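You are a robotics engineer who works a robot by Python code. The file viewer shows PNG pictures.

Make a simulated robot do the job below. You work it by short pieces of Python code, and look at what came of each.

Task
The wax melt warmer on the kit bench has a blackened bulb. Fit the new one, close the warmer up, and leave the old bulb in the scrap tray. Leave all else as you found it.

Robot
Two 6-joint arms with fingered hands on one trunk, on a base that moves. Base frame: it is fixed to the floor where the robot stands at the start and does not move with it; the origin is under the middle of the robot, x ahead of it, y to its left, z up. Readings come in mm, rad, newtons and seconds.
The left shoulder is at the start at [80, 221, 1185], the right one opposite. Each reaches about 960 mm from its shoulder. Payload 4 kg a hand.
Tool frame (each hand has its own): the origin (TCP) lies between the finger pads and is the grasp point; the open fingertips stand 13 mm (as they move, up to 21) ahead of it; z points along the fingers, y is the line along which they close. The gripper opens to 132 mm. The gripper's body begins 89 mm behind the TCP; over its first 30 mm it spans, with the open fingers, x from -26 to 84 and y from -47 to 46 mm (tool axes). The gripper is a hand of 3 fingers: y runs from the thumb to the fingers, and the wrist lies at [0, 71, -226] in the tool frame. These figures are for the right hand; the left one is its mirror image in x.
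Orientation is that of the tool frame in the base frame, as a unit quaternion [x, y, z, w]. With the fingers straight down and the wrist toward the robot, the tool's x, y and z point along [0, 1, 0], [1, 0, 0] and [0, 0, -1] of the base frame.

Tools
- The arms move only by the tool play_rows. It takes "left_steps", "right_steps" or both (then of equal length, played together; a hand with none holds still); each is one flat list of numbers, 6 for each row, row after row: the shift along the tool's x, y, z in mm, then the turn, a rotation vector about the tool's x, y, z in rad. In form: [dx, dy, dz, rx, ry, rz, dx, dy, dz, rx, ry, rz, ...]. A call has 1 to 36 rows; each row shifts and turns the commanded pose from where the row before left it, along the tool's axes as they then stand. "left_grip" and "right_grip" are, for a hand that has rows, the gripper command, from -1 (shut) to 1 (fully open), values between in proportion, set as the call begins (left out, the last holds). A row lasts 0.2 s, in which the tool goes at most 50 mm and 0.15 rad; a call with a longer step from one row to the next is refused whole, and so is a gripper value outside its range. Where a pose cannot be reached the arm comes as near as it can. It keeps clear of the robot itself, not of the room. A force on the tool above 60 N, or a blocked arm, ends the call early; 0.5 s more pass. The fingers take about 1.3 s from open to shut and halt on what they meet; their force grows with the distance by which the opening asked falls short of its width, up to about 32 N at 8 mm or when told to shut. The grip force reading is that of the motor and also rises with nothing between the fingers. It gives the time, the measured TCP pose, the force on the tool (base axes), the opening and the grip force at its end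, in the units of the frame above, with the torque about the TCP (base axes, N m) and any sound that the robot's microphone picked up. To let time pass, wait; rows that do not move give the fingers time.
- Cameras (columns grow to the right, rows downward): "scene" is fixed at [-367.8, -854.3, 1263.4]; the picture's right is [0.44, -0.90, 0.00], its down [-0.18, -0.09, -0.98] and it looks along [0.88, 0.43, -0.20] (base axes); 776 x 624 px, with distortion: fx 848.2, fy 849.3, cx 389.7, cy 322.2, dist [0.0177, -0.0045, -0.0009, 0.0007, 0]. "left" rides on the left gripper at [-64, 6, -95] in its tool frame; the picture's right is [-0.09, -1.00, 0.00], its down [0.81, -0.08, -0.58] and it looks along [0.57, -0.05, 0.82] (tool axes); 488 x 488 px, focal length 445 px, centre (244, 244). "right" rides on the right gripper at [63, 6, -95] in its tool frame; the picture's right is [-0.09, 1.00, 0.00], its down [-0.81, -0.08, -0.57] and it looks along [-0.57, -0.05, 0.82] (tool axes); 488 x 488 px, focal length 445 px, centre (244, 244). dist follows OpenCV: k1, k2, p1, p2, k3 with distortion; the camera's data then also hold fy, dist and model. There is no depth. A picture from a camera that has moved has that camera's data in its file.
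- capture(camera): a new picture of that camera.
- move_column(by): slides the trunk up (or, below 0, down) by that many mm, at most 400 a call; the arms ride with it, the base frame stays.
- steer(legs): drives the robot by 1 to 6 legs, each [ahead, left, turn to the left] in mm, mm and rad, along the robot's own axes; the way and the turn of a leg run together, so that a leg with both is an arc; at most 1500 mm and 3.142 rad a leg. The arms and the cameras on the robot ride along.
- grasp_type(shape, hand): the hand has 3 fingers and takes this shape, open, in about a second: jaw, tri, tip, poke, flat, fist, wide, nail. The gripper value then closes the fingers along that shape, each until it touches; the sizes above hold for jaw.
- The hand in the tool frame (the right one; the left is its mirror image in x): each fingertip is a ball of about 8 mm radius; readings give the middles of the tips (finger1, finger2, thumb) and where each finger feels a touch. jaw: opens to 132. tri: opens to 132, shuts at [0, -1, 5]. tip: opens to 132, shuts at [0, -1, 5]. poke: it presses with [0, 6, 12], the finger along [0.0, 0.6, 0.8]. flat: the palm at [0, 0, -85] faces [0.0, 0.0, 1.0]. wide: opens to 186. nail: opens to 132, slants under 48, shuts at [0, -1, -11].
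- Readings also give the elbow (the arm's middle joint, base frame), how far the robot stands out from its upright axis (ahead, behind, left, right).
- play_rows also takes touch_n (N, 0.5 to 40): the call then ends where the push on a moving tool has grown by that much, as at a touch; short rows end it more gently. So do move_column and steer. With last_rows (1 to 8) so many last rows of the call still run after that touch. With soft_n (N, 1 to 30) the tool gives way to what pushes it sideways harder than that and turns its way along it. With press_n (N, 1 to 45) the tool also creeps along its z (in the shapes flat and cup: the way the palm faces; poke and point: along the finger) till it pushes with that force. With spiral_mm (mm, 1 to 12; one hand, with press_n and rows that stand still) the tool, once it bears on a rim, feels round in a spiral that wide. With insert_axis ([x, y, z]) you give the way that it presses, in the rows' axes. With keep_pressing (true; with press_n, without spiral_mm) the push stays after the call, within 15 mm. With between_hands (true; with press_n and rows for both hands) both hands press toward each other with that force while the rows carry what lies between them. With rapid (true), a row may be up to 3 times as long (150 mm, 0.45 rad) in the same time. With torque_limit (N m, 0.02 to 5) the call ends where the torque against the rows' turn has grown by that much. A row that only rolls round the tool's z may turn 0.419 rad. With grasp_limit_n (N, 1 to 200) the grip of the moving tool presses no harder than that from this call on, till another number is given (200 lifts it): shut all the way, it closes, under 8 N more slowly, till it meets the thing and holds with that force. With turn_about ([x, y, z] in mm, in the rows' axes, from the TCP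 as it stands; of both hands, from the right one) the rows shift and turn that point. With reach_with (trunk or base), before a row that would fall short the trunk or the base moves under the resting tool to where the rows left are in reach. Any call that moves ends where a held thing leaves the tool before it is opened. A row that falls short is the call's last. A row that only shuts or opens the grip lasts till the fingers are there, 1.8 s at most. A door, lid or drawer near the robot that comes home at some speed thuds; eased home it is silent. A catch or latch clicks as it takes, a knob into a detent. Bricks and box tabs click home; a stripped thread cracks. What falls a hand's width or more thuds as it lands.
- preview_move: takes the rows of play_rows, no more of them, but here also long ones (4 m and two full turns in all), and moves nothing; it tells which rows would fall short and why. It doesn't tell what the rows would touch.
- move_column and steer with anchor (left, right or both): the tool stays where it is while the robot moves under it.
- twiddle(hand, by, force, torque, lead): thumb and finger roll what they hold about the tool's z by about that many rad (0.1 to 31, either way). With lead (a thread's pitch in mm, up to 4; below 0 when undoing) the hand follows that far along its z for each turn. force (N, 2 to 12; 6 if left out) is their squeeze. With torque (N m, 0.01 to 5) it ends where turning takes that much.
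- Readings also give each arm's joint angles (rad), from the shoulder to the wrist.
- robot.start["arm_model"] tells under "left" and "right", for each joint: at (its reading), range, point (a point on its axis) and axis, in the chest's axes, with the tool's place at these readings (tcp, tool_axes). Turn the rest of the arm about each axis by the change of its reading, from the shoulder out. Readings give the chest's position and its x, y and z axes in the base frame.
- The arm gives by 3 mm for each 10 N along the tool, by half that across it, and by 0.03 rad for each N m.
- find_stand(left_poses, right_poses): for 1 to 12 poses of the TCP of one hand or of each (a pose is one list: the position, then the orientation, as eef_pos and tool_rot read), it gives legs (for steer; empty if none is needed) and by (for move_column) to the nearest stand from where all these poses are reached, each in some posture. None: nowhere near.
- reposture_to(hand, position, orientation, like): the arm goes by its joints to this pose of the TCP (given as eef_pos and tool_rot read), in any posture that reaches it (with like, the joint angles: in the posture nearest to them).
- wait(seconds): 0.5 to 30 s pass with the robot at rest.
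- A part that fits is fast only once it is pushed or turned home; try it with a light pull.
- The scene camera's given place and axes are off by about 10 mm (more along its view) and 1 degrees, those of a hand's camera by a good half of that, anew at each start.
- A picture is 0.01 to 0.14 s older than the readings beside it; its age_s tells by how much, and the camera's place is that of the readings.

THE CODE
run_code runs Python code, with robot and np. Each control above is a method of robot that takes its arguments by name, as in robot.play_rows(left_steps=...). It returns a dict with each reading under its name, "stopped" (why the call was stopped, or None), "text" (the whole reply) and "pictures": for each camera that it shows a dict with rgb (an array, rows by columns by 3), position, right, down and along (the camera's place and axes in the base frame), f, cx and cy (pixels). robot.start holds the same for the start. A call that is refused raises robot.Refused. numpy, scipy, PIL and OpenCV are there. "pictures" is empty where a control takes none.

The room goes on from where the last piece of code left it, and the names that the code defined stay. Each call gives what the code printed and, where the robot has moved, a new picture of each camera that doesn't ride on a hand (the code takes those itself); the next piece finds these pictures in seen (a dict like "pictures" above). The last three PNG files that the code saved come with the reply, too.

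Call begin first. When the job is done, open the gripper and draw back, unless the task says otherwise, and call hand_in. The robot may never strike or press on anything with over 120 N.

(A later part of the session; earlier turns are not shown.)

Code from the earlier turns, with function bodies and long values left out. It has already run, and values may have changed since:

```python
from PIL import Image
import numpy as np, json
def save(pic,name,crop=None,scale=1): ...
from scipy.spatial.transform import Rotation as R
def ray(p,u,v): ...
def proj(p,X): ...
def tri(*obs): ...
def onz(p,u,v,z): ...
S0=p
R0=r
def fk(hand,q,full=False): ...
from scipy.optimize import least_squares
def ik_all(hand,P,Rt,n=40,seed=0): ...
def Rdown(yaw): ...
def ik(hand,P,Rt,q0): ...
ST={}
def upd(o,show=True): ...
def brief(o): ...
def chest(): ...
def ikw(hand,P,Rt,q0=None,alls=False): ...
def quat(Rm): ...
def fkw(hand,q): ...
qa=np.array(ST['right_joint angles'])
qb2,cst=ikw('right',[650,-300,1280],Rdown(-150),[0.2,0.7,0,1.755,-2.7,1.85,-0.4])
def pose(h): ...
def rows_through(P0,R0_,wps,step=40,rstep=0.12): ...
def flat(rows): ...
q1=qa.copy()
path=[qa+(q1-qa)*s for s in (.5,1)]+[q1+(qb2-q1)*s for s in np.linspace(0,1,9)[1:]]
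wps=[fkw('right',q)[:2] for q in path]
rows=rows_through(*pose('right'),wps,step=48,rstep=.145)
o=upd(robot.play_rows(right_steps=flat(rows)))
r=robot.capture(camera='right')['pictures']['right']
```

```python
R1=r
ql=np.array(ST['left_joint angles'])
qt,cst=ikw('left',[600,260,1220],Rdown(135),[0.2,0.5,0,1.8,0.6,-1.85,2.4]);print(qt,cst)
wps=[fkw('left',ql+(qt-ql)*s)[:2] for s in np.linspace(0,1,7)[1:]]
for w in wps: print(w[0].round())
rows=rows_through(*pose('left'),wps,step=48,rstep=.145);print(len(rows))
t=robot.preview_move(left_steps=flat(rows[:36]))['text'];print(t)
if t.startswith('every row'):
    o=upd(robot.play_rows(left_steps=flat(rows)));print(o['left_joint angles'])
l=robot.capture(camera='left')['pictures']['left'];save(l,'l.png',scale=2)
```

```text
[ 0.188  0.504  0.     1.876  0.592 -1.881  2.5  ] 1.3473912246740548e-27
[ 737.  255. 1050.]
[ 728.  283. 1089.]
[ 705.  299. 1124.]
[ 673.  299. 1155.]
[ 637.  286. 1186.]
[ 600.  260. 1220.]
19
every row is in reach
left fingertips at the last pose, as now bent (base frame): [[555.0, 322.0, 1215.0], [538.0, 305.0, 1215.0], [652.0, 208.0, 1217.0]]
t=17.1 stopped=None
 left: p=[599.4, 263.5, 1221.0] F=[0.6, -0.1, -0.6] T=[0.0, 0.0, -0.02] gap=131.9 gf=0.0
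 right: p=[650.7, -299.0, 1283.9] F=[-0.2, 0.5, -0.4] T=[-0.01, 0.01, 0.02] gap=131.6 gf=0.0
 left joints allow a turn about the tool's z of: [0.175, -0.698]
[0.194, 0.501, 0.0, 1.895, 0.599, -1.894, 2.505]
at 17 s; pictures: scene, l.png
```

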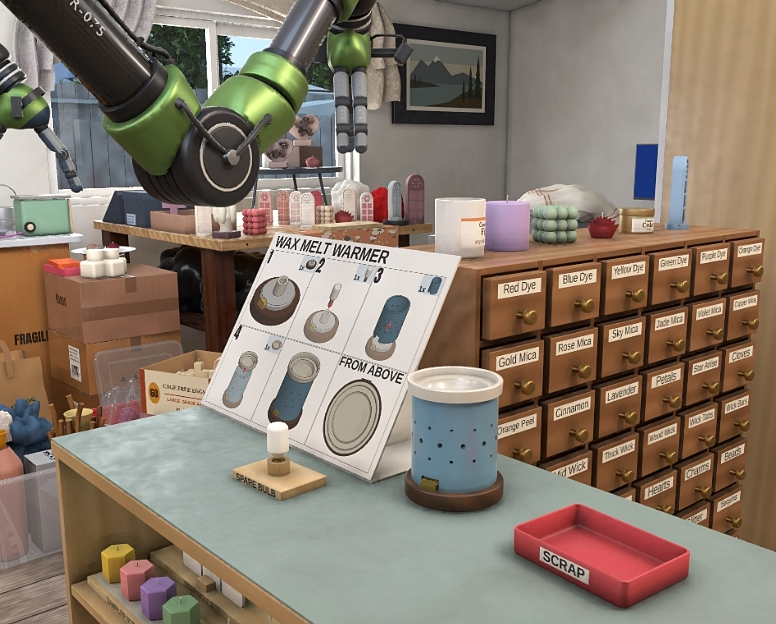

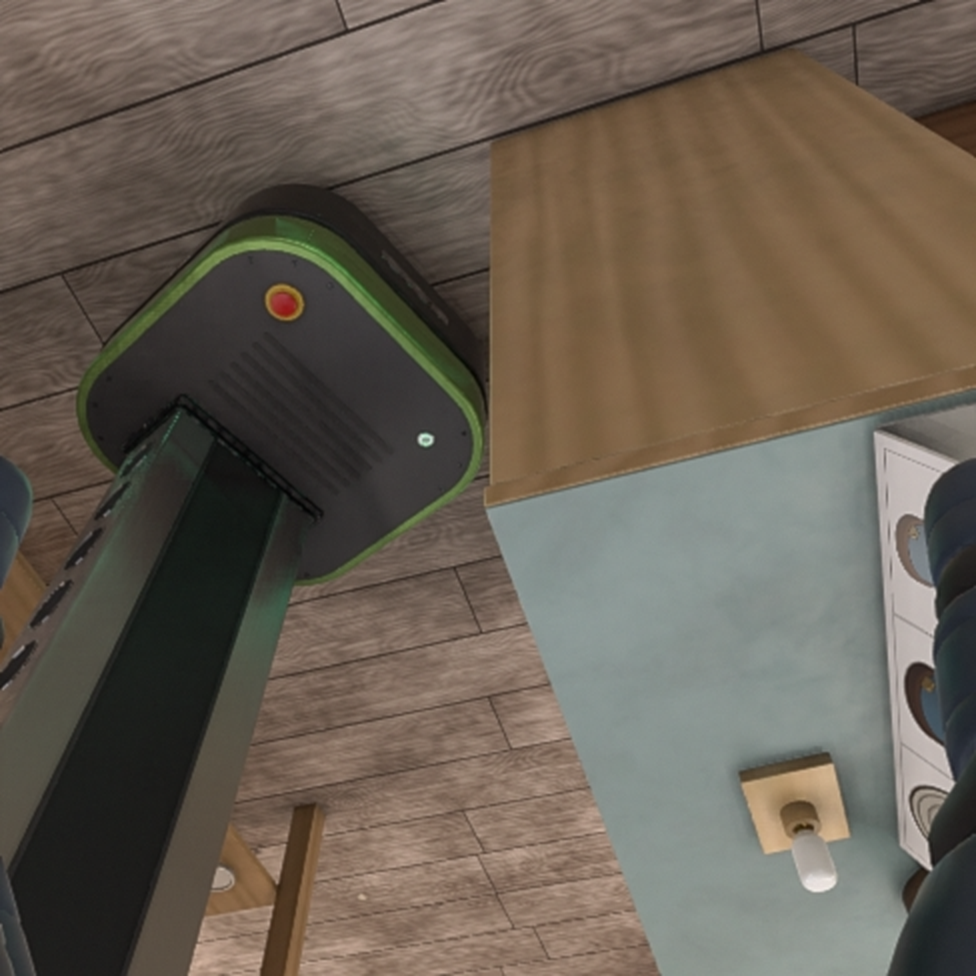

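```python
L1=l
print('shelf leg',onz(L1,305/2,808/2,0),'leg2',onz(R1,610/2,668/2,0),'bin',onz(R1,600/2,790/2,0))
print('bench foot',onz(L1,493/2,143/2,0),onz(L1,795/2,48/2,0))
print('R0 legs',onz(R0,130/2,803/2,0),onz(R0,595/2,888/2,0))
print('bench corner',tri((L1,488/2,507/2),(R1,544/2,645/2),(S0,52,439)))
print('bulb top',tri((L1,819/2,880/2),(R1,890/2,238/2),(S0,278,424)))
print('base',onz(L1,78/2,400/2,250),onz(L1,270/2,220/2,250),onz(L1,482/2,420/2,250))
```

```text
shelf leg [-900.604 -847.641    0.   ] leg2 [-167.851  843.19     0.   ] bin [-356.643 1228.585    0.   ]
bench foot [434.724  56.851   0.   ] [ 824.85  -107.343    0.   ]
R0 legs [ -879.605 -2087.41      0.   ] [  299.772 -2588.102     0.   ]
bench corner (array([432.354,  65.841, 873.983]), [4.1, 11.8, 11.8])
bulb top (array([ 436.035, -309.416,  944.912]), [4.9, 6.2, 6.3])
base [-180.199  207.188  250.   ] [208.608 208.458 250.   ] [ 226.099 -170.783  250.   ]
at 17 s; pictures: none, as the robot has not moved
```

```python
o=upd(robot.steer(legs=[[-15,0,-0.39],[5,-215,0]]));print(o['robot x, y, heading'],o['chest position'],o['trunk travel left (down, up)'])
l=robot.capture(camera='left')['pictures']['left'];r=robot.capture(camera='right')['pictures']['right']
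save(l,'l.png',scale=2);save(r,'r.png',scale=2)
```

```text
t=20.6 stopped=None
 left: p=[559.1, -190.2, 1221.5] F=[0.8, 0.5, 0.0] T=[0.0, -0.01, -0.02] gap=131.9 gf=0.1
 right: p=[395.0, -730.0, 1285.2] F=[-0.3, -0.6, 0.2] T=[0.02, 0.0, 0.01] gap=131.6 gf=0.0
[-92.5, -204.9, -0.384] [-89.4, -208.0, 1532.9] [-786.0, 54.0]
at 21 s; pictures: scene, l.png, r.png
```

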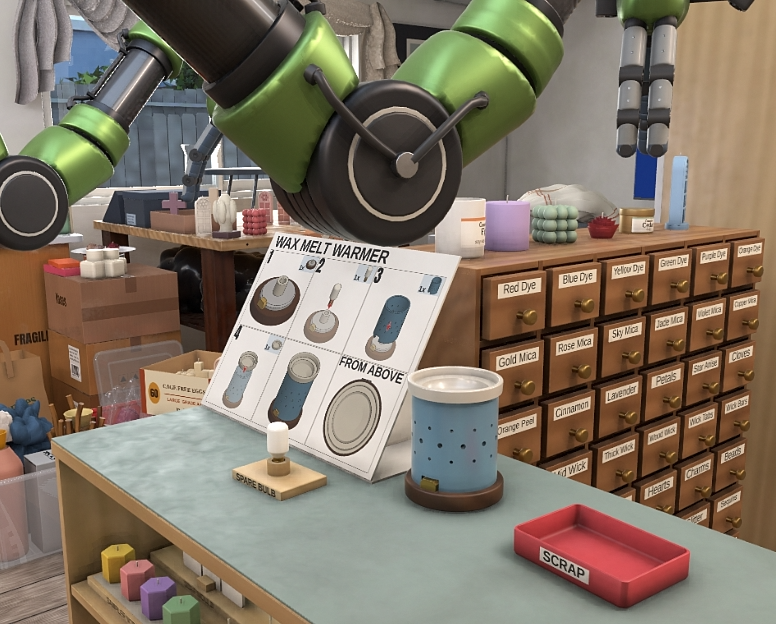

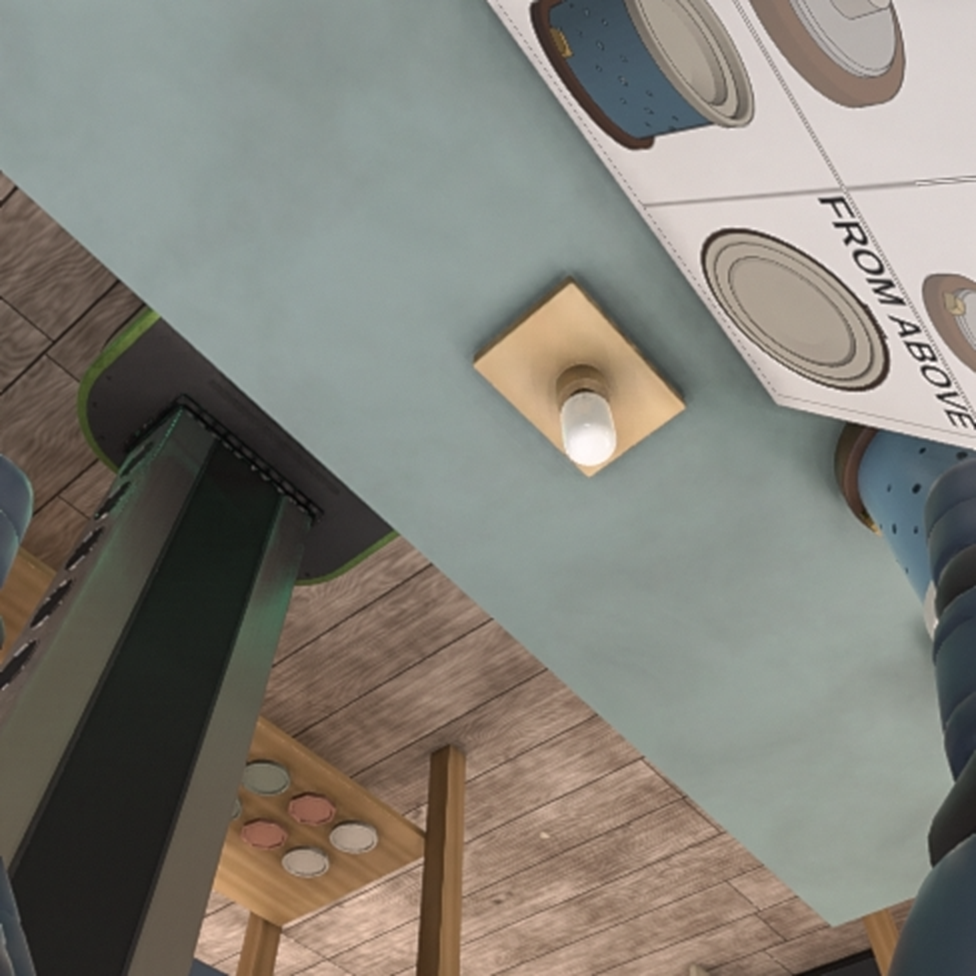

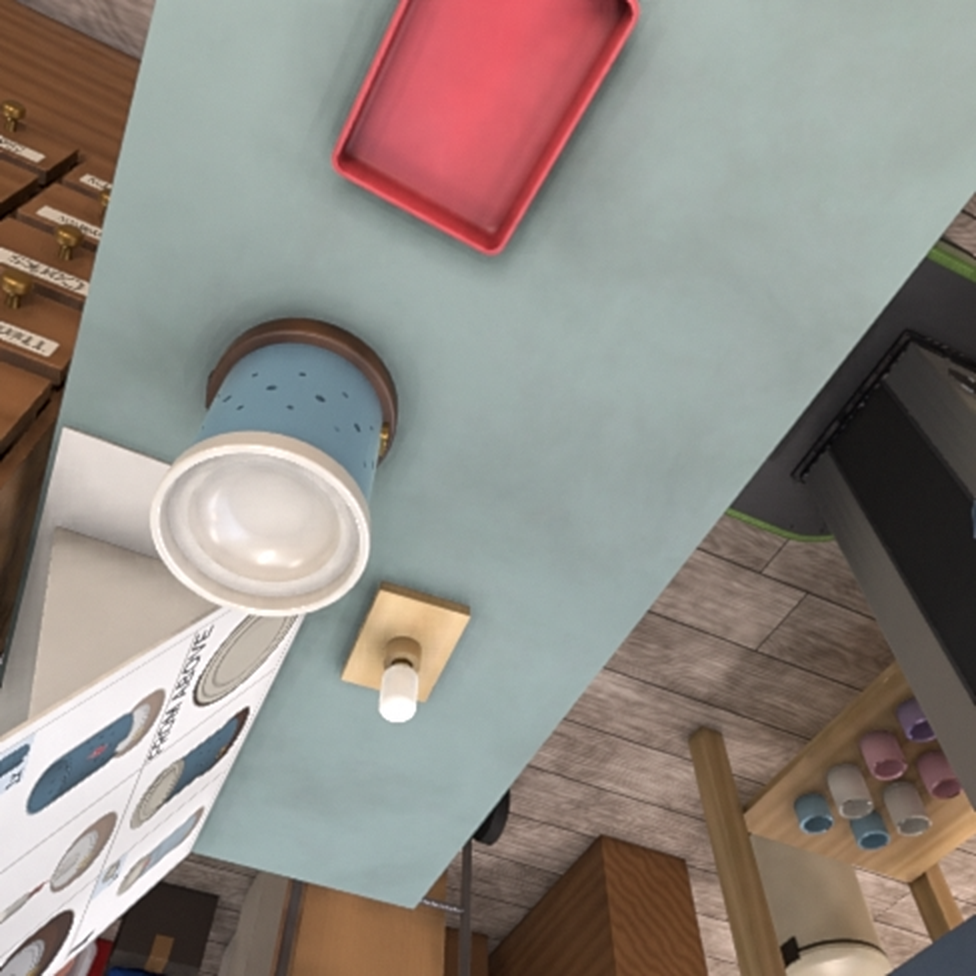

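```python
L2=l;R2=r
V={'S0':S0,'R0':R0,'R1':R1,'L1':L1,'L2':L2,'R2':R2}
def cap(cam,name=None):
    p=robot.capture(camera=cam)['pictures'][cam]
    p=dict(p);p['cam']=cam
    if cam!='scene': p['tool']=pose(cam)
    if name: V[name]=p
    return p
def check_path(h,wps,step=40,rstep=.12,verbose=True):
    rows=rows_through(*pose(h),wps,step,rstep);P,Rc=pose(h);q=np.array(ST[h+'_joint angles']);worst=0;minel=1e9
    for r_ in rows:
        P=P+Rc@r_[:3];Rc=Rc@R.from_rotvec(r_[3:]).as_matrix()
        q,c=ikw(h,P,Rc,q);worst=max(worst,c);minel=min(minel,fkw(h,q)[2][3][2])
    if verbose: print('path',len(rows),'worst',f'{worst:.1e}','qend',q,'min elbow z',round(minel))
    return worst<1e-6
def go(h,wps,step=40,rstep=.12,grip=None,show=True,pre=True,**kw):
    if isinstance(wps,tuple): wps=[wps]
    rows=rows_through(*pose(h),wps,step,rstep)
    if pre and len(rows)<=36:
        t=robot.preview_move(**{h+'_steps':flat(rows)})['text']
        if not t.startswith('every row'): print('PREVIEW:',t);raise RuntimeError('unreachable')
    while rows:
        a={h+'_steps':flat(rows[:36])};rows=rows[36:]
        if grip is not None: a[h+'_grip']=grip
        o=upd(robot.play_rows(**a,**kw),False)
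        if o['stopped']: break
    if show or o['stopped']: brief(o)
    return o
HD=np.degrees(ST['robot x, y, heading'][2])
for P,yaw in (([440,-600,1200],-150),([470,-560,1180],-125),([490,-520,1130],-150),([490,-520,1130],-125),([490,-520,1130],-112)):
    print(P,yaw,ikw('right',P,Rdown(yaw)))
```

```text
[440, -600, 1200] -150 (array([-0.005,  0.563,  0.   ,  1.703, -2.601,  1.759, -0.665]), np.float64(8.006504487606665e-20))
[470, -560, 1180] -125 (array([-0.068,  0.633,  0.   ,  1.508, -2.451,  1.834, -0.989]), np.float64(1.00567645408653e-21))
[490, -520, 1130] -150 (array([-0.177,  0.534,  0.   ,  1.523, -2.695,  1.508, -0.638]), np.float64(8.815486349320156e-18))
[490, -520, 1130] -125 (array([-0.146,  0.6  ,  0.   ,  1.409, -2.494,  1.688, -1.018]), np.float64(1.317066142862793e-19))
[490, -520, 1130] -112 (array([-0.139,  0.643,  0.   ,  1.334, -2.431,  1.797, -1.207]), np.float64(8.196006312899687e-31))
at 21 s; pictures: none, as the robot has not moved
```

```python
go('right',([430,-600,1180],Rdown(-135)));R3=cap('right','R3');save(R3,'a.png',scale=2)
go('right',([440,-560,1120],Rdown(-172)));R4=cap('right','R4');save(R4,'b.png',scale=2)
go('right',([380,-430,1080],Rdown(-165)));R5=cap('right','R5');save(R5,'c.png',scale=2)
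```

```text
t=23.1 stopped=None
 left: p=[559.5, -187.7, 1220.5] F=[0.1, 0.2, 0.0] T=[-0.03, 0.02, 0.01] gap=131.9 gf=0.1
 right: p=[431.1, -597.8, 1179.4] F=[-0.5, 0.5, 0.2] T=[0.0, 0.04, -0.03] gap=131.6 gf=0.0
 right joints allow a turn about the tool's z of: [0.698, -0.349]
t=24.9 stopped=None
 left: p=[559.7, -187.6, 1220.4] F=[0.6, 1.5, 1.0] T=[0.0, -0.01, -0.02] gap=131.9 gf=0.0
 right: p=[438.6, -560.1, 1119.9] F=[0.1, -1.0, -0.6] T=[-0.01, -0.03, 0.02] gap=131.6 gf=0.1
 right joints allow a turn about the tool's z of: [0.0, -1.222]
PREVIEW: right hand would fall short: row 2, 4 (row 2: joint 4 at its end (1 is at the shoulder); short by 26.0 mm and 0.017 rad; another posture of the arm reaches the last pose; with reach_with the robot looks for a place from which the rows are in reach)
right fingertips at the last pose, as now bent (base frame): [[313.0, -460.0, 1074.0], [307.0, -437.0, 1074.0], [454.0, -411.0, 1076.0]]
Traceback (most recent call last):
  File "code21", line 4, in <module>
    go('right',([380,-430,1080],Rdown(-165)));R5=cap('right','R5');save(R5,'c.png',scale=2)
    ~~^^^^^^^^^^^^^^^^^^^^^^^^^^^^^^^^^^^^^^^
  File "code20", line 22, in go
    if not t.startswith('every row'): print('PREVIEW:',t);raise RuntimeError('unreachable')
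                                                          ^^^^^^^^^^^^^^^^^^^^^^^^^^^^^^^^^
RuntimeError: unreachable
at 25 s; pictures: scene, a.png, b.png
```

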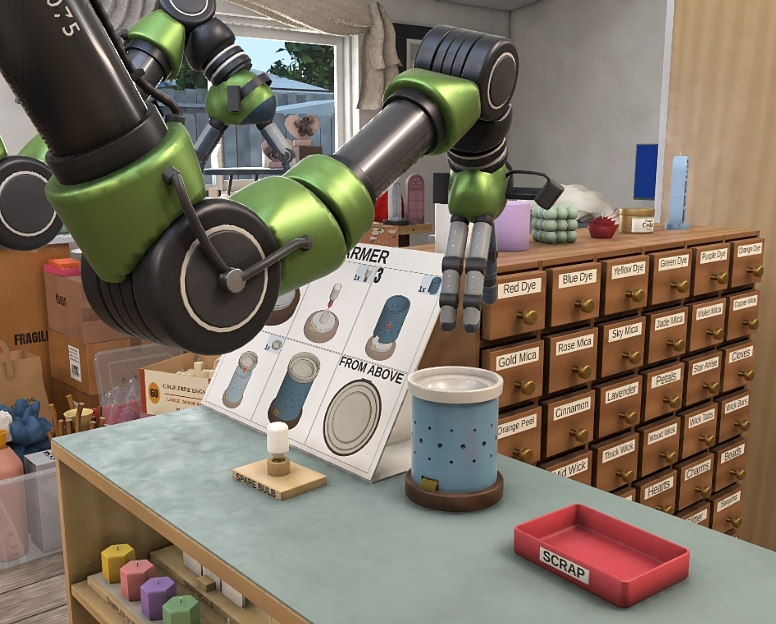

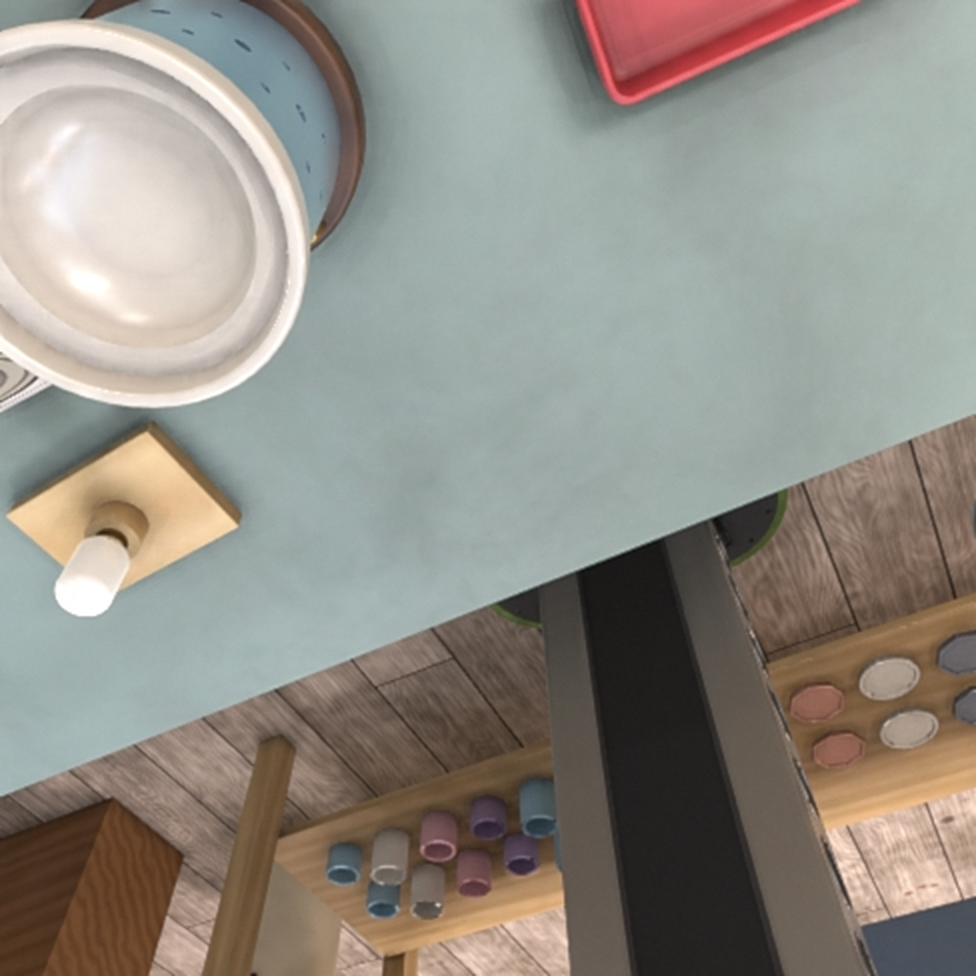

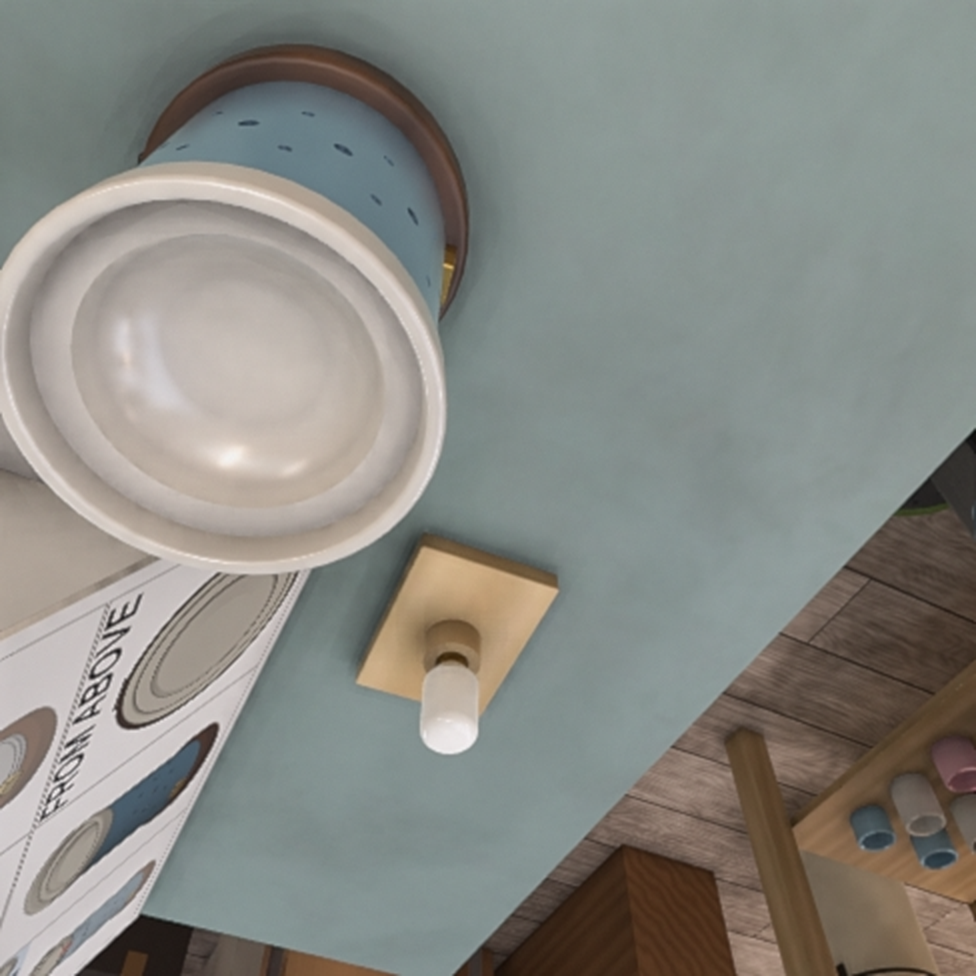

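```python
for k,v in V.items(): v.setdefault('cam',{'S':'scene','R':'right','L':'left'}[k[0]])
OBS2={ # in 2x pixels for hand cameras
'bBL':dict(R1=(738,218),L1=(832,763),L2=(570,281),R2=(342,679),R3=(6,516),R4=(357,682)),
'bBR':dict(R1=(895,80),L1=(850,836),L2=(686,406),R2=(382,588),R3=(150,428),R4=(422,545),S0=(327,476)),
'bFR':dict(R1=(967,180),L1=(765,853),L2=(590,477),R2=(470,614),R3=(239,525),R4=(558,588),S0=(280,491)),
'bFL':dict(R1=(810,304),L1=(741,782),L2=(474,363),R2=(425,702),S0=(233,471)),
'benchFL':dict(R1=(544,645),L1=(488,507),R2=(416,908),S0=(52,438)),
'benchFR':dict(R0=(377,727),L2=(835,926)),
'cardFR':dict(L1=(901,848),L2=(777,405),S0=(371,482)),
'cardFL':dict(R1=(323,462),L1=(875,431),R2=(192,851),R4=(143,913),S0=(200,405)),
'cab':dict(R1=(459,757),R2=(604,838),R3=(112,799),R4=(624,847)),
'cab2':dict(R1=(529,803),R2=(686,859),R3=(181,854),R4=(714,871)),
'shelf':dict(R1=(645,749),R2=(745,818),R3=(274,838),R4=(793,826)),
}
OBS={}
for n,d in OBS2.items():
    OBS[n]={k:(np.array(v,float)/(1 if k[0]=='S' else 2)) for k,v in d.items()}
from PIL import ImageDraw
def montage(OBS,name,w=9,sc=7):
    items=[(n,k,v) for n,d in OBS.items() for k,v in d.items()];C=8;sz=2*w*sc
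    M=Image.new('RGB',(C*sz,((len(items)+C-1)//C)*sz))
    for i,(n,k,v) in enumerate(items):
        im=Image.fromarray(V[k]['rgb']).transform((sz,sz),Image.EXTENT,(v[0]-w,v[1]-w,v[0]+w,v[1]+w),Image.BICUBIC)
        d=ImageDraw.Draw(im);d.ellipse((sz/2-2,sz/2-2,sz/2+2,sz/2+2),outline='red');d.text((2,2),n+' '+k,fill='yellow')
        M.paste(im,((i%C)*sz,(i//C)*sz))
    M.save(name)
montage(OBS,'m.png')
```

```text
at 25 s; pictures: m.png
```

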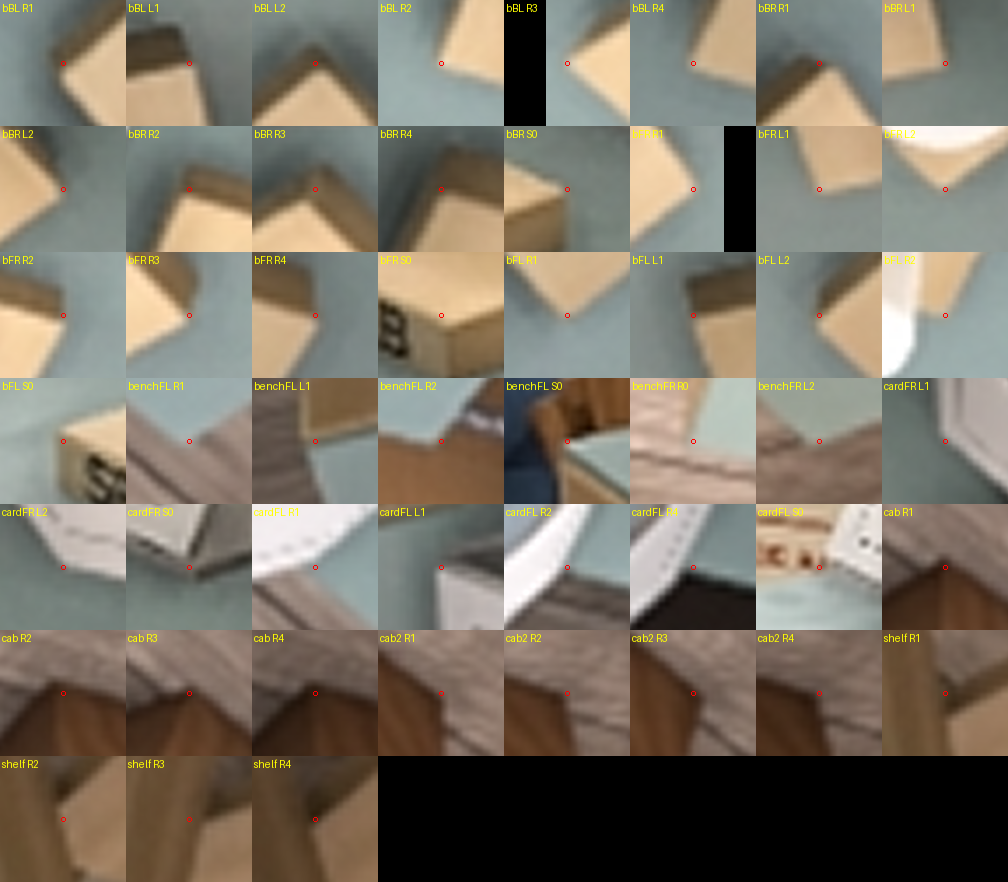

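```python
ADJ={'bBL':dict(R1=(-5,12),L1=(5,3),L2=(5,4),R2=(-2,3),R3=(-2,0),R4=(-4,4)),
'bBR':dict(R1=(15,2),L1=(1,5),L2=(0,4),R2=(-3,3),R3=(-7,9),R4=(0,3),S0=(0,2)),
'bFR':dict(R1=(3,0),L1=(0,4),L2=(0,2),R2=(3,5),R3=(-1,4),R4=(4,3),S0=(4,10)),
'bFL':dict(R1=(0,4),L1=(-1,2),L2=(-3,7),R2=(3,3),S0=(-4,-10)),
'benchFL':dict(R1=(0,4),L1=(-6,5),R2=(-4,3),S0=(-4,-1)),
'benchFR':dict(R0=(-2,5),L2=(-3,5)),'cardFR':dict(L1=(-1,0),L2=(-2,2),S0=(1,-3)),
'cab':dict(R1=(0,-2),R2=(-8,-10),R3=(0,0),R4=(-4,-7)),'cab2':dict(R1=(2,8),R2=(3,3),R3=(7,5),R4=(3,2))}
OB={n:{k:OBS[n][k]+np.array(a)/7 for k,a in d.items()} for n,d in ADJ.items()}
CAL={c:np.zeros(6) for c in('scene','left','right')}
def cal(p,C=None):
    d=(C or CAL)[p['cam']];A=np.stack([p['right'],p['down'],p['along']],1)
    U,_,Wt=np.linalg.svd(A);A=U@Wt
    B=A@R.from_rotvec(d[3:]).as_matrix();q=dict(p)
    q['position']=np.array(p['position'])+A@d[:3];q['right'],q['down'],q['along']=B.T
    return q
def BA(OB,extra=None,x_extra=()):
    names=list(OB);X0=np.array([tri(*[(cal(V[k]),*v) for k,v in OB[n].items()])[0] for n in names])
    cams=('scene','left','right');sig=dict(scene=np.r_[8,8,15,[.015]*3],left=np.r_[4,4,6,[.009]*3],right=np.r_[4,4,6,[.009]*3])
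    def un(x): return {c:x[6*i:6*i+6]*sig[c] for i,c in enumerate(cams)},x[18:18+3*len(names)].reshape(-1,3),x[18+3*len(names):]
    def f(x):
        C,X,e=un(x);res=[x[:18]];VC={k:cal(v,C) for k,v in V.items()}
        for n,Xi in zip(names,X):
            for k,v in OB[n].items(): res.append((proj(VC[k],Xi)[0]-v)/.5)
        if extra: res.append(extra(VC,e,dict(zip(names,X))))
        return np.concatenate(res)
    x0=np.r_[np.concatenate([CAL[c]/sig[c] for c in cams]),X0.ravel(),x_extra]
    o=least_squares(f,x0,loss='soft_l1',f_scale=2,x_scale='jac');C,X,e=un(o.x)
    cov=np.linalg.inv(o.jac.T@o.jac);sd=np.sqrt(np.diag(cov))
    for i,c in enumerate(cams): print(c,C[c],'sd',sd[6*i:6*i+6]*sig[c])
    for n,Xi in zip(names,X): print(n,Xi.round(1),{k:round(float(np.linalg.norm(proj(cal(V[k],C),Xi)[0]-v)),1) for k,v in OB[n].items()})
    return C,dict(zip(names,X)),e
C_,X_,_=BA(OB)
```

```text
scene [  6.026  -4.783 -18.989   0.012  -0.005  -0.006] sd [4.955 6.773 6.133 0.007 0.005 0.004]
left [  2.404  -3.09  -14.467   0.008  -0.005   0.   ] sd [2.439 2.802 3.767 0.004 0.004 0.003]
right [ 1.213 -5.524  0.962  0.002 -0.    -0.001] sd [1.099 2.742 3.557 0.002 0.001 0.001]
bBL [ 490.6 -273.9  890.3] {'R1': 0.3, 'L1': 0.1, 'L2': 0.3, 'R2': 0.2, 'R3': 0.0, 'R4': 0.1}
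bBR [ 457.3 -368.3  889.9] {'R1': 0.1, 'L1': 0.2, 'L2': 0.1, 'R2': 0.5, 'R3': 0.5, 'R4': 0.7, 'S0': 0.4}
bFR [ 391.6 -345.   889.5] {'R1': 0.3, 'L1': 0.1, 'L2': 0.8, 'R2': 0.5, 'R3': 0.2, 'R4': 0.2, 'S0': 0.4}
bFL [ 424.5 -250.9  889.5] {'R1': 0.1, 'L1': 0.4, 'L2': 0.1, 'R2': 0.4, 'S0': 0.6}
benchFL [434.6  70.  877.5] {'R1': 0.9, 'L1': 0.6, 'R2': 0.2, 'S0': 0.0}
benchFR [  61.5 -815.3  878.2] {'R0': 0.0, 'L2': 0.0}
cardFR [ 480.3 -416.2  884.2] {'L1': 0.4, 'L2': 0.3, 'S0': 0.2}
cab [  17.3 1250.2  -10.1] {'R1': 1.1, 'R2': 0.3, 'R3': 0.5, 'R4': 0.8}
cab2 [-224.  1356.8  -16.7] {'R1': 1.0, 'R2': 0.4, 'R3': 1.2, 'R4': 0.7}
at 25 s; pictures: none, as the robot has not moved
```

```python
CAL.update(C_)
def circ(c,r,a=None):
    if a is None: a=np.linspace(0,2*np.pi,90)
    return np.c_[c[0]+r*np.cos(a),c[1]+r*np.sin(a),np.full(len(a),c[2])]
def overlay(p,curves,name=None,crop=None,scale=2,pts=()):
    q=cal(p);im=Image.fromarray(p['rgb']);crop=crop or (0,0,im.width,im.height)
    im=im.crop(crop).resize((int((crop[2]-crop[0])*scale),int((crop[3]-crop[1])*scale)),Image.BICUBIC);d=ImageDraw.Draw(im)
    cols=['red','lime','yellow','magenta','cyan','orange','blue']
    for i,c in enumerate(curves):
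        uv=(proj(q,c)-crop[:2])*scale
        for u,v in uv: d.ellipse((u-1,v-1,u+1,v+1),fill=cols[i%7])
    for X in pts:
        u,v=(proj(q,X)[0]-crop[:2])*scale;d.line((u-6,v,u+6,v),fill='red');d.line((u,v-6,u,v+6),fill='red')
    if name: im.save(name)
    return im
def fitcirc(data,x0,fix={}):
    def full(x):
        y=np.array(x,float)
        for k,v in fix.items(): y[k]=v
        return y
    def f(x):
        y=full(x);res=[]
        for p,pts in data:
            q=cal(p);uv=proj(q,circ(y[:3],y[3],np.linspace(0,2*np.pi,721)))
            for u in pts:
                i=np.argmin(np.linalg.norm(uv[:-1]-u,axis=1));t=uv[i+1]-uv[i];t/=np.linalg.norm(t);w=u-uv[i]
                res.append(t[0]*w[1]-t[1]*w[0])
        return np.array(res)
    o=least_squares(f,x0,diff_step=1e-5);return full(o.x),o.fun
A2=lambda *a:np.array(a,float)/2
dish=[(V['R4'],A2((446,410),(400,520),(270,574),(100,535),(30,475))),
      (V['R3'],A2((309,250),(270,358),(160,407),(50,383))),
      (V['R2'],A2((370,535),(340,597),(270,615),(190,591),(151,522))),
      (V['S0'],np.array([(380+139/5,340+197/5),(380+380/5,340+131/5),(380+617/5,340+200/5),(380+250/5,340+141/5),(380+520/5,340+146/5)]))]
x,res=fitcirc(dish,[505,-510,1005,55]);print(x,res)
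base=[(V['R4'],A2((300,44),(400,81),(468,215),(190,92),(445,140))),(V['R3'],A2((366,130),(340,55),(350,195))),(V['R2'],A2((300,318),(365,345),(398,410),(230,346)))]
y,res=fitcirc(base,[505,-510,880,57],{2:879});print(y,res)
cs=[circ(x[:3],x[3]),circ(y[:3],y[3]),circ([y[0],y[1],896],y[3])]
overlay(V['R4'],cs,'a.png');overlay(V['S0'],cs,'b.png',(380,340,540,520),5)
```

```text
[ 501.556 -516.493 1019.944   55.868] [-0.14   0.061 -0.247  1.875  1.408  1.578 -0.21  -0.662 -1.013  0.217 -0.778 -1.407  0.012 -2.287  0.683  0.716 -2.196  0.172  0.488]
[ 501.188 -515.623  879.      57.404] [ 0.79   0.971  0.38  -0.34  -1.04   1.176 -1.083 -0.076 -0.469 -1.385 -0.062  0.285]
at 25 s; pictures: a.png, b.png
```

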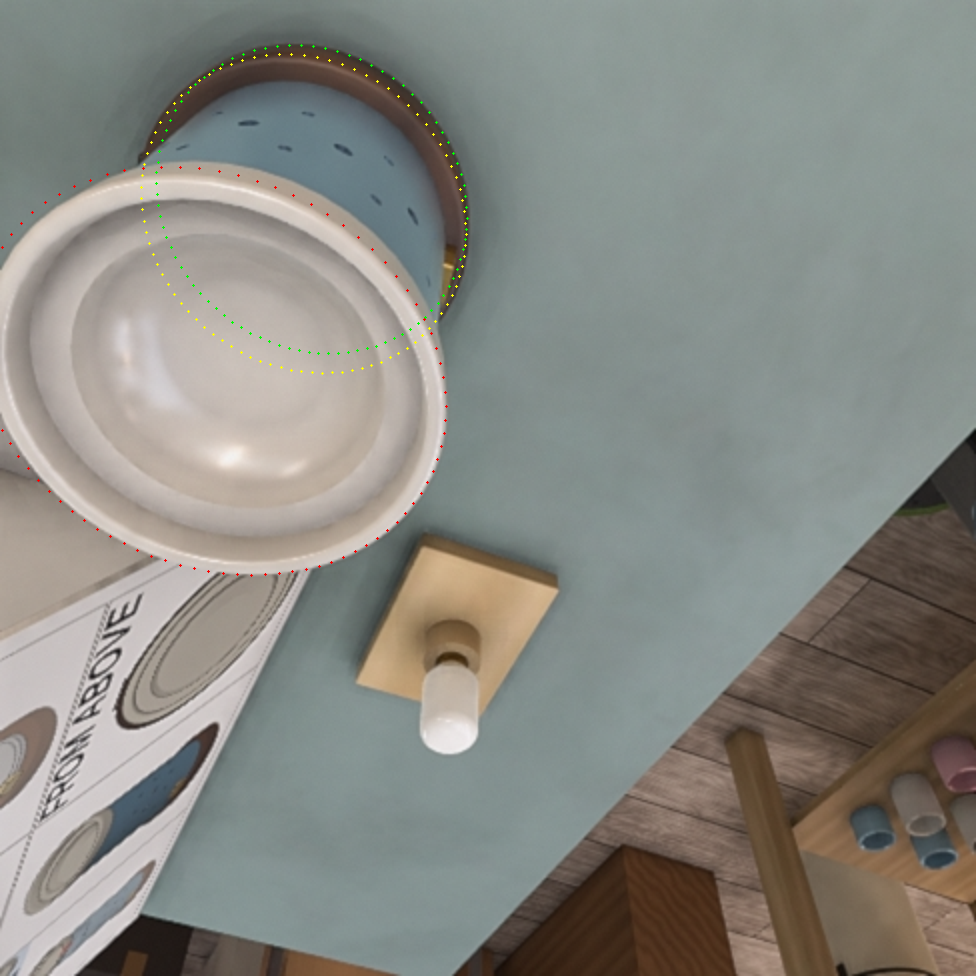

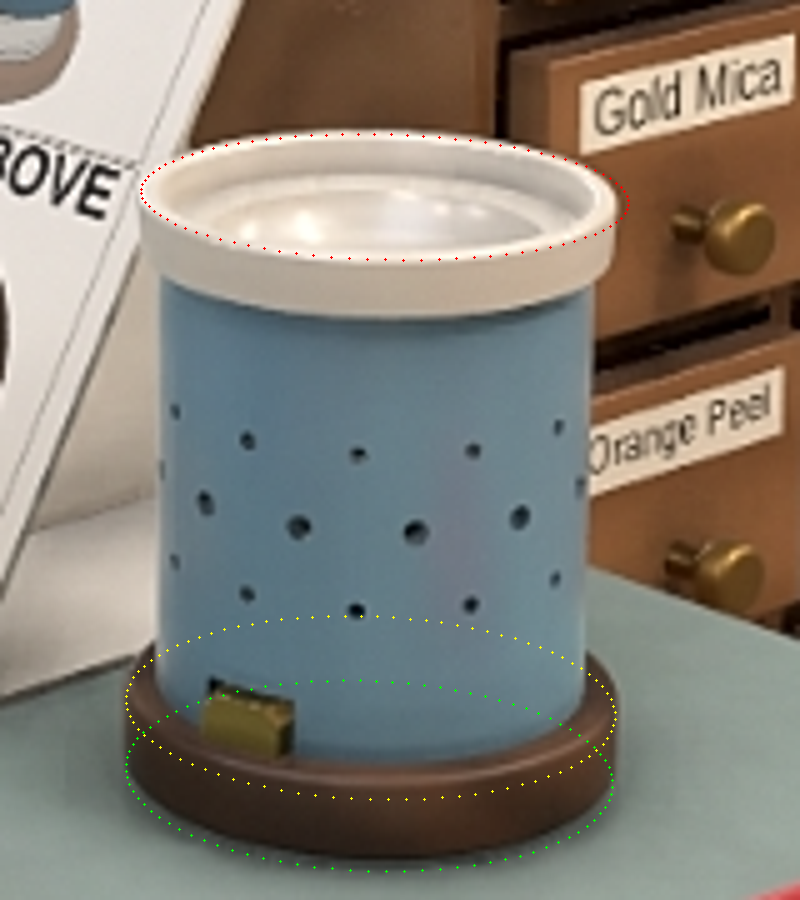

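```python
from scipy.ndimage import map_coordinates,gaussian_filter
def edgepts(p,c,r,angs,w=5,sign=0,chan=None,thr=6):
    q=cal(p);g=p['rgb'].astype(float)
    g=g.mean(2) if chan is None else g@np.array(chan,float)
    g=gaussian_filter(g,.6);out=[]
    for a in angs:
        u0,u1,u2=proj(q,np.r_[circ(c,r,np.array([a,a+.01])),circ(c,r+1,np.array([a]))])
        t=u1-u0;t/=np.linalg.norm(t);n=np.array([t[1],-t[0]])
        if n@(u2-u0)<0:n=-n
        s=np.arange(-w,w+.01,.1);pp=u0+s[:,None]*n
        if pp.min()<2 or pp[:,0].max()>g.shape[1]-2 or pp[:,1].max()>g.shape[0]-2: continue
        v=sum(map_coordinates(g,[pp[:,1]-.5+k*t[1],pp[:,0]-.5+k*t[0]],order=3,prefilter=False) for k in(-1,0,1))/3
        d=np.gradient(v,s);d=np.abs(d) if sign==0 else sign*d;i=np.argmax(d)
        if d[i]>thr and 0<i<len(s)-1: out.append(pp[i])
    return np.array(out)
def farang(p,c,half=85,n=18):
    a=np.arctan2(c[1]-p['position'][1],c[0]-p['position'][0]);return a+np.radians(np.linspace(-half,half,n))
DP={k:edgepts(V[k],x[:3],x[3],farang(V[k],x),sign=-1,thr=12) for k in('R2','R3','R4','S0')}
def circres(q,c,r,pts):
    uv=proj(q,circ(c,r,np.linspace(0,2*np.pi,361)));i=np.argmin(np.linalg.norm(uv[None,:-1]-pts[:,None],axis=2),1)
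    t=uv[i+1]-uv[i];t/=np.linalg.norm(t,axis=1)[:,None];w=pts-uv[i]
    return t[:,0]*w[:,1]-t[:,1]*w[:,0]
def ex(VC,e,X): return np.concatenate([circres(VC[k],e[:3],e[3],DP[k]) for k in DP])/.7
C_,X_,e=BA(OB,ex,x);print(e)
for k in DP: print(k,circres(cal(V[k],C_),e[:3],e[3],DP[k]).round(1))
```

```text
scene [  6.775 -10.18  -21.196   0.005  -0.004  -0.001] sd [4.211 6.662 4.254 0.006 0.004 0.003]
left [  2.871  -3.671 -14.741   0.009  -0.006  -0.   ] sd [2.451 2.87  3.791 0.004 0.005 0.003]
right [ 0.389 -6.995  1.623  0.001  0.    -0.001] sd [0.553 2.733 3.612 0.001 0.001 0.001]
bBL [ 491.3 -273.7  889.2] {'R1': 0.3, 'L1': 0.1, 'L2': 0.3, 'R2': 0.3, 'R3': 0.1, 'R4': 0.2}
bBR [ 457.9 -368.3  888.7] {'R1': 0.2, 'L1': 0.1, 'L2': 0.1, 'R2': 0.3, 'R3': 0.3, 'R4': 0.7, 'S0': 0.0}
bFR [ 392.2 -345.   888.4] {'R1': 0.3, 'L1': 0.1, 'L2': 0.9, 'R2': 0.4, 'R3': 0.3, 'R4': 0.3, 'S0': 0.3}
bFL [ 425.  -250.7  888.5] {'R1': 0.1, 'L1': 0.4, 'L2': 0.2, 'R2': 0.5, 'S0': 0.7}
benchFL [435.2  70.4 877. ] {'R1': 1.0, 'L1': 0.7, 'R2': 0.2, 'S0': 0.2}
benchFR [  60.4 -817.6  875.6] {'R0': 0.1, 'L2': 0.1}
cardFR [ 480.8 -416.7  882.5] {'L1': 0.6, 'L2': 0.4, 'S0': 0.2}
cab [  17.1 1250.1   -7.9] {'R1': 1.1, 'R2': 0.2, 'R3': 0.4, 'R4': 0.8}
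cab2 [-224.  1356.6  -14.2] {'R1': 1.0, 'R2': 0.4, 'R3': 1.1, 'R4': 0.7}
[ 501.451 -516.536 1019.377   54.699]
R2 [-0.2 -0.   0.1  0.2  0.1  0.1 -0.1 -0.1 -0.1 -0.4 -0.4 -0.1 -0.2 -0.1 -0.   0. ]
R3 [-0.1 -0.1 -0.2 -0.1  0.  -0.1 -0.   0.1]
R4 [ 0.1  0.1  0.1  0.1 -0.1  0.1 -0.1 -0.   0.1  0.   0.2  0.3]
S0 [ 0.1 -0.3 -0.3 -0.1  0.   0.2  0.2  0.1  0.2  0.1  0.2 -0.   0.1  0.  -0.2 -0.4  0.5]
at 25 s; pictures: none, as the robot has not moved
```

```python
CAL.update(C_);WC=e[:2].copy()
def nl(n,l): return np.array([0.921*n+0.389*l,-0.389*n+0.921*l])
for nm,xy in (('warm',WC),('shade',nl(490,-480)),('dish',nl(490,-620)),('tray',nl(640,-495)),('spare',np.array([441.6,-309.4]))):
    for z in (900,1000,1130):
        for yaw in (-160,-140):
            q,c=ikw('right',[*xy,z],Rdown(yaw),[0,.4,0,1.6,-2.6,1.5,-.7]);print(nm,xy.round(),z,yaw,q,c<1e-6,fkw('right',q)[2][3].round())
```

```text
warm [ 501. -517.] 900 -160 [-0.201  0.515  0.     0.871 -2.673  0.818 -0.761] True [ 112. -479. 1226.]
warm [ 501. -517.] 900 -140 [-0.168  0.588  0.     0.747 -2.477  0.979 -1.199] True [ 132. -491. 1242.]
warm [ 501. -517.] 1000 -160 [-0.201  0.468  0.     1.242 -2.766  1.115 -0.6  ] True [  97. -476. 1216.]
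warm [ 501. -517.] 1000 -140 [-0.168  0.52   0.     1.158 -2.574  1.26  -0.98 ] True [ 112. -487. 1227.]
warm [ 501. -517.] 1130 -160 [-0.201  0.542  0.     1.508 -2.802  1.434 -0.476] True [ 120. -481. 1232.]
warm [ 501. -517.] 1130 -140 [-0.168  0.585  0.     1.434 -2.604  1.552 -0.799] True [ 131. -491. 1242.]
shade [ 265. -633.] 900 -160 [ 0.24  -0.024  0.     1.612 -2.537  1.218 -1.084] True [ -79. -455. 1158.]
shade [ 265. -633.] 900 -140 [ 0.265  0.037  0.     1.544 -2.456  1.439 -1.396] True [ -61. -470. 1160.]
shade [ 265. -633.] 1000 -160 [ 0.24  -0.01   0.     1.889 -2.575  1.461 -0.919] True [ -75. -458. 1158.]
shade [ 265. -633.] 1000 -140 [ 0.265  0.049  0.     1.822 -2.459  1.665 -1.213] True [ -58. -473. 1161.]
shade [ 265. -633.] 1130 -160 [ 0.24   0.125  0.     2.14  -2.563  1.786 -0.711] True [ -34. -488. 1166.]
shade [ 265. -633.] 1130 -140 [ 0.266  0.178  0.     2.07  -2.399  1.951 -0.961] True [ -20. -501. 1171.]
dish [ 210. -762.] 900 -160 [ 0.566  0.124  0.     1.439 -2.46   1.395 -1.369] True [ -54. -507. 1166.]
dish [ 210. -762.] 900 -140 [ 0.571  0.193  0.     1.35  -2.446  1.606 -1.655] True [ -40. -528. 1173.]
dish [ 210. -762.] 1000 -160 [ 0.566  0.131  0.     1.722 -2.471  1.622 -1.188] True [ -52. -509. 1167.]
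dish [ 210. -762.] 1000 -140 [ 0.571  0.196  0.     1.639 -2.417  1.828 -1.464] True [ -39. -529. 1173.]
dish [ 210. -762.] 1130 -160 [ 0.566  0.251  0.     1.966 -2.425  1.904 -0.951] True [ -27. -544. 1180.]
dish [ 210. -762.] 1130 -140 [ 0.572  0.27   0.     1.911 -2.328  2.007 -1.202] False [ -24. -550. 1182.]
tray [ 397. -705.] 900 -160 [ 0.202  0.417  0.     1.028 -2.511  1.08  -1.141] True [  53. -543. 1206.]
tray [ 397. -705.] 900 -140 [ 0.222  0.501  0.     0.894 -2.433  1.269 -1.484] True [  72. -561. 1223.]
tray [ 397. -705.] 1000 -160 [ 0.203  0.391  0.     1.361 -2.577  1.334 -0.957] True [  46. -538. 1201.]
tray [ 397. -705.] 1000 -140 [ 0.222  0.457  0.     1.259 -2.47   1.517 -1.278] True [  61. -553. 1214.]
tray [ 397. -705.] 1130 -160 [ 0.203  0.477  0.     1.616 -2.594  1.625 -0.777] True [  69. -553. 1218.]
tray [ 397. -705.] 1130 -140 [ 0.223  0.533  0.     1.523 -2.453  1.783 -1.064] True [  80. -567. 1230.]
spare [ 442. -309.] 900 -160 [-0.559  0.307  0.     1.182 -2.862  0.805 -0.324] False [  45. -413. 1187.]
spare [ 442. -309.] 900 -140 [-0.558  0.335  0.     1.154 -2.716  0.907 -0.693] True [  55. -412. 1192.]
spare [ 442. -309.] 1000 -160 [-0.54   0.295  0.     1.489 -2.862  1.098 -0.269] False [  41. -417. 1186.]
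spare [ 442. -309.] 1000 -140 [-0.558  0.322  0.     1.465 -2.783  1.183 -0.562] True [  50. -412. 1190.]
spare [ 442. -309.] 1130 -160 [-0.528  0.395  0.     1.736 -2.862  1.443 -0.184] False [  75. -414. 1202.]
spare [ 442. -309.] 1130 -140 [-0.558  0.418  0.     1.714 -2.81   1.508 -0.443] True [  82. -407. 1206.]
at 25 s; pictures: none, as the robot has not moved
```

```python
YW=-155
go('right',[([438,-560,1120],Rdown(YW)),([*nl(490,-480),1100],None),([*nl(490,-480),915],None)],grip=-1)
print(ST['right_fingertips'])
o=go('right',([*nl(490,-480),878],None),step=2,touch_n=2.5,pre=False)
print(o['text'])
T1=cap('right','T1');save(T1,'a.png',scale=2)
S1=cap('scene','S1')
```

```text
t=28.1 stopped=None
 left: p=[559.5, -188.0, 1220.6] F=[0.3, 0.6, -0.6] T=[0.01, -0.03, 0.0] gap=131.9 gf=0.1
 right: p=[264.1, -633.3, 916.1] F=[-0.3, -0.6, 0.7] T=[0.03, 0.03, -0.02] gap=57.7 gf=0.0
 right joints allow a turn about the tool's z of: [0.524, -1.222]
[[11.5, 37.5, 5.0], [-11.9, 36.2, 5.9], [0.2, -38.3, 4.1]]
t=31.6 stopped=stopped in row 15 (right hand): the force on the tool changed by as much as was asked; the commanded pose now lies on the row's line, as far along as the tool got
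 left: p=[560.0, -188.3, 1220.5] F=[0.7, 0.5, 0.5] T=[0.0, 0.02, 0.01] gap=131.9 gf=0.1
 right: p=[264.4, -634.2, 891.6] F=[0.2, 0.5, -0.4] T=[-0.02, -0.02, 0.04] gap=0.0 gf=32.0
 right joints allow a turn about the tool's z of: [0.524, -1.396]
 stopped in row 15 (right hand): the force on the tool changed by as much as was asked; the commanded pose now lies on the row's line, as far along as the tool got
clock: 31.6
left_eef_pos: [560.0, -188.3, 1220.5]
left_tool_rot: [-0.197, 0.98, 0.001, -0.002]
left_ft_force: [0.7, 0.5, 0.5]
left_torque: [0.0, 0.02, 0.01]
left_finger_gap: 131.9
left_finger_force: 0.1
left_shape: jaw
left_fingertips: [[-12.3, 73.7, 4.7], [12.3, 74.3, 5.0], [-0.6, -74.6, 4.4]]
left_joint angles: [0.194, 0.503, 0.0, 1.89, 0.597, -1.894, 2.503]
left_elbow: [271.0, -70.0, 1223.3]
right_eef_pos: [264.4, -634.2, 891.6]
right_tool_rot: [0.842, -0.54, 0.002, 0.002]
right_ft_force: [0.2, 0.5, -0.4]
right_torque: [-0.02, -0.02, 0.04]
right_finger_gap: 0.0
right_finger_force: 32.0
right_shape: jaw
right_fingertips: [[11.9, 0.4, 2.7], [-12.1, -0.3, 2.9], [0.3, 3.0, -0.3]]
right_joint angles: [0.25, -0.017, 0.0, 1.585, -2.508, 1.246, -1.178]
right_elbow: [-77.9, -457.7, 1160.2]
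right joints allow a turn about the tool's z of: [0.524, -1.396]
trunk travel left (down, up): [-786.0, 54.0]
robot x, y, heading: [-92.4, -204.7, -0.384]
stands out: [667.0, 290.0, 366.0, 377.0]
chest position: [-89.0, -206.0, 1533.7]
chest axes: [[0.9252, -0.3794, -0.0028], [0.3794, 0.9252, 0.0], [0.0026, -0.0011, 1.0]]
stopped in row 15 (right hand): the force on the tool changed by as much as was asked; the commanded pose now lies on the row's line, as far along as the tool got
at 32 s; pictures: scene, a.png
```

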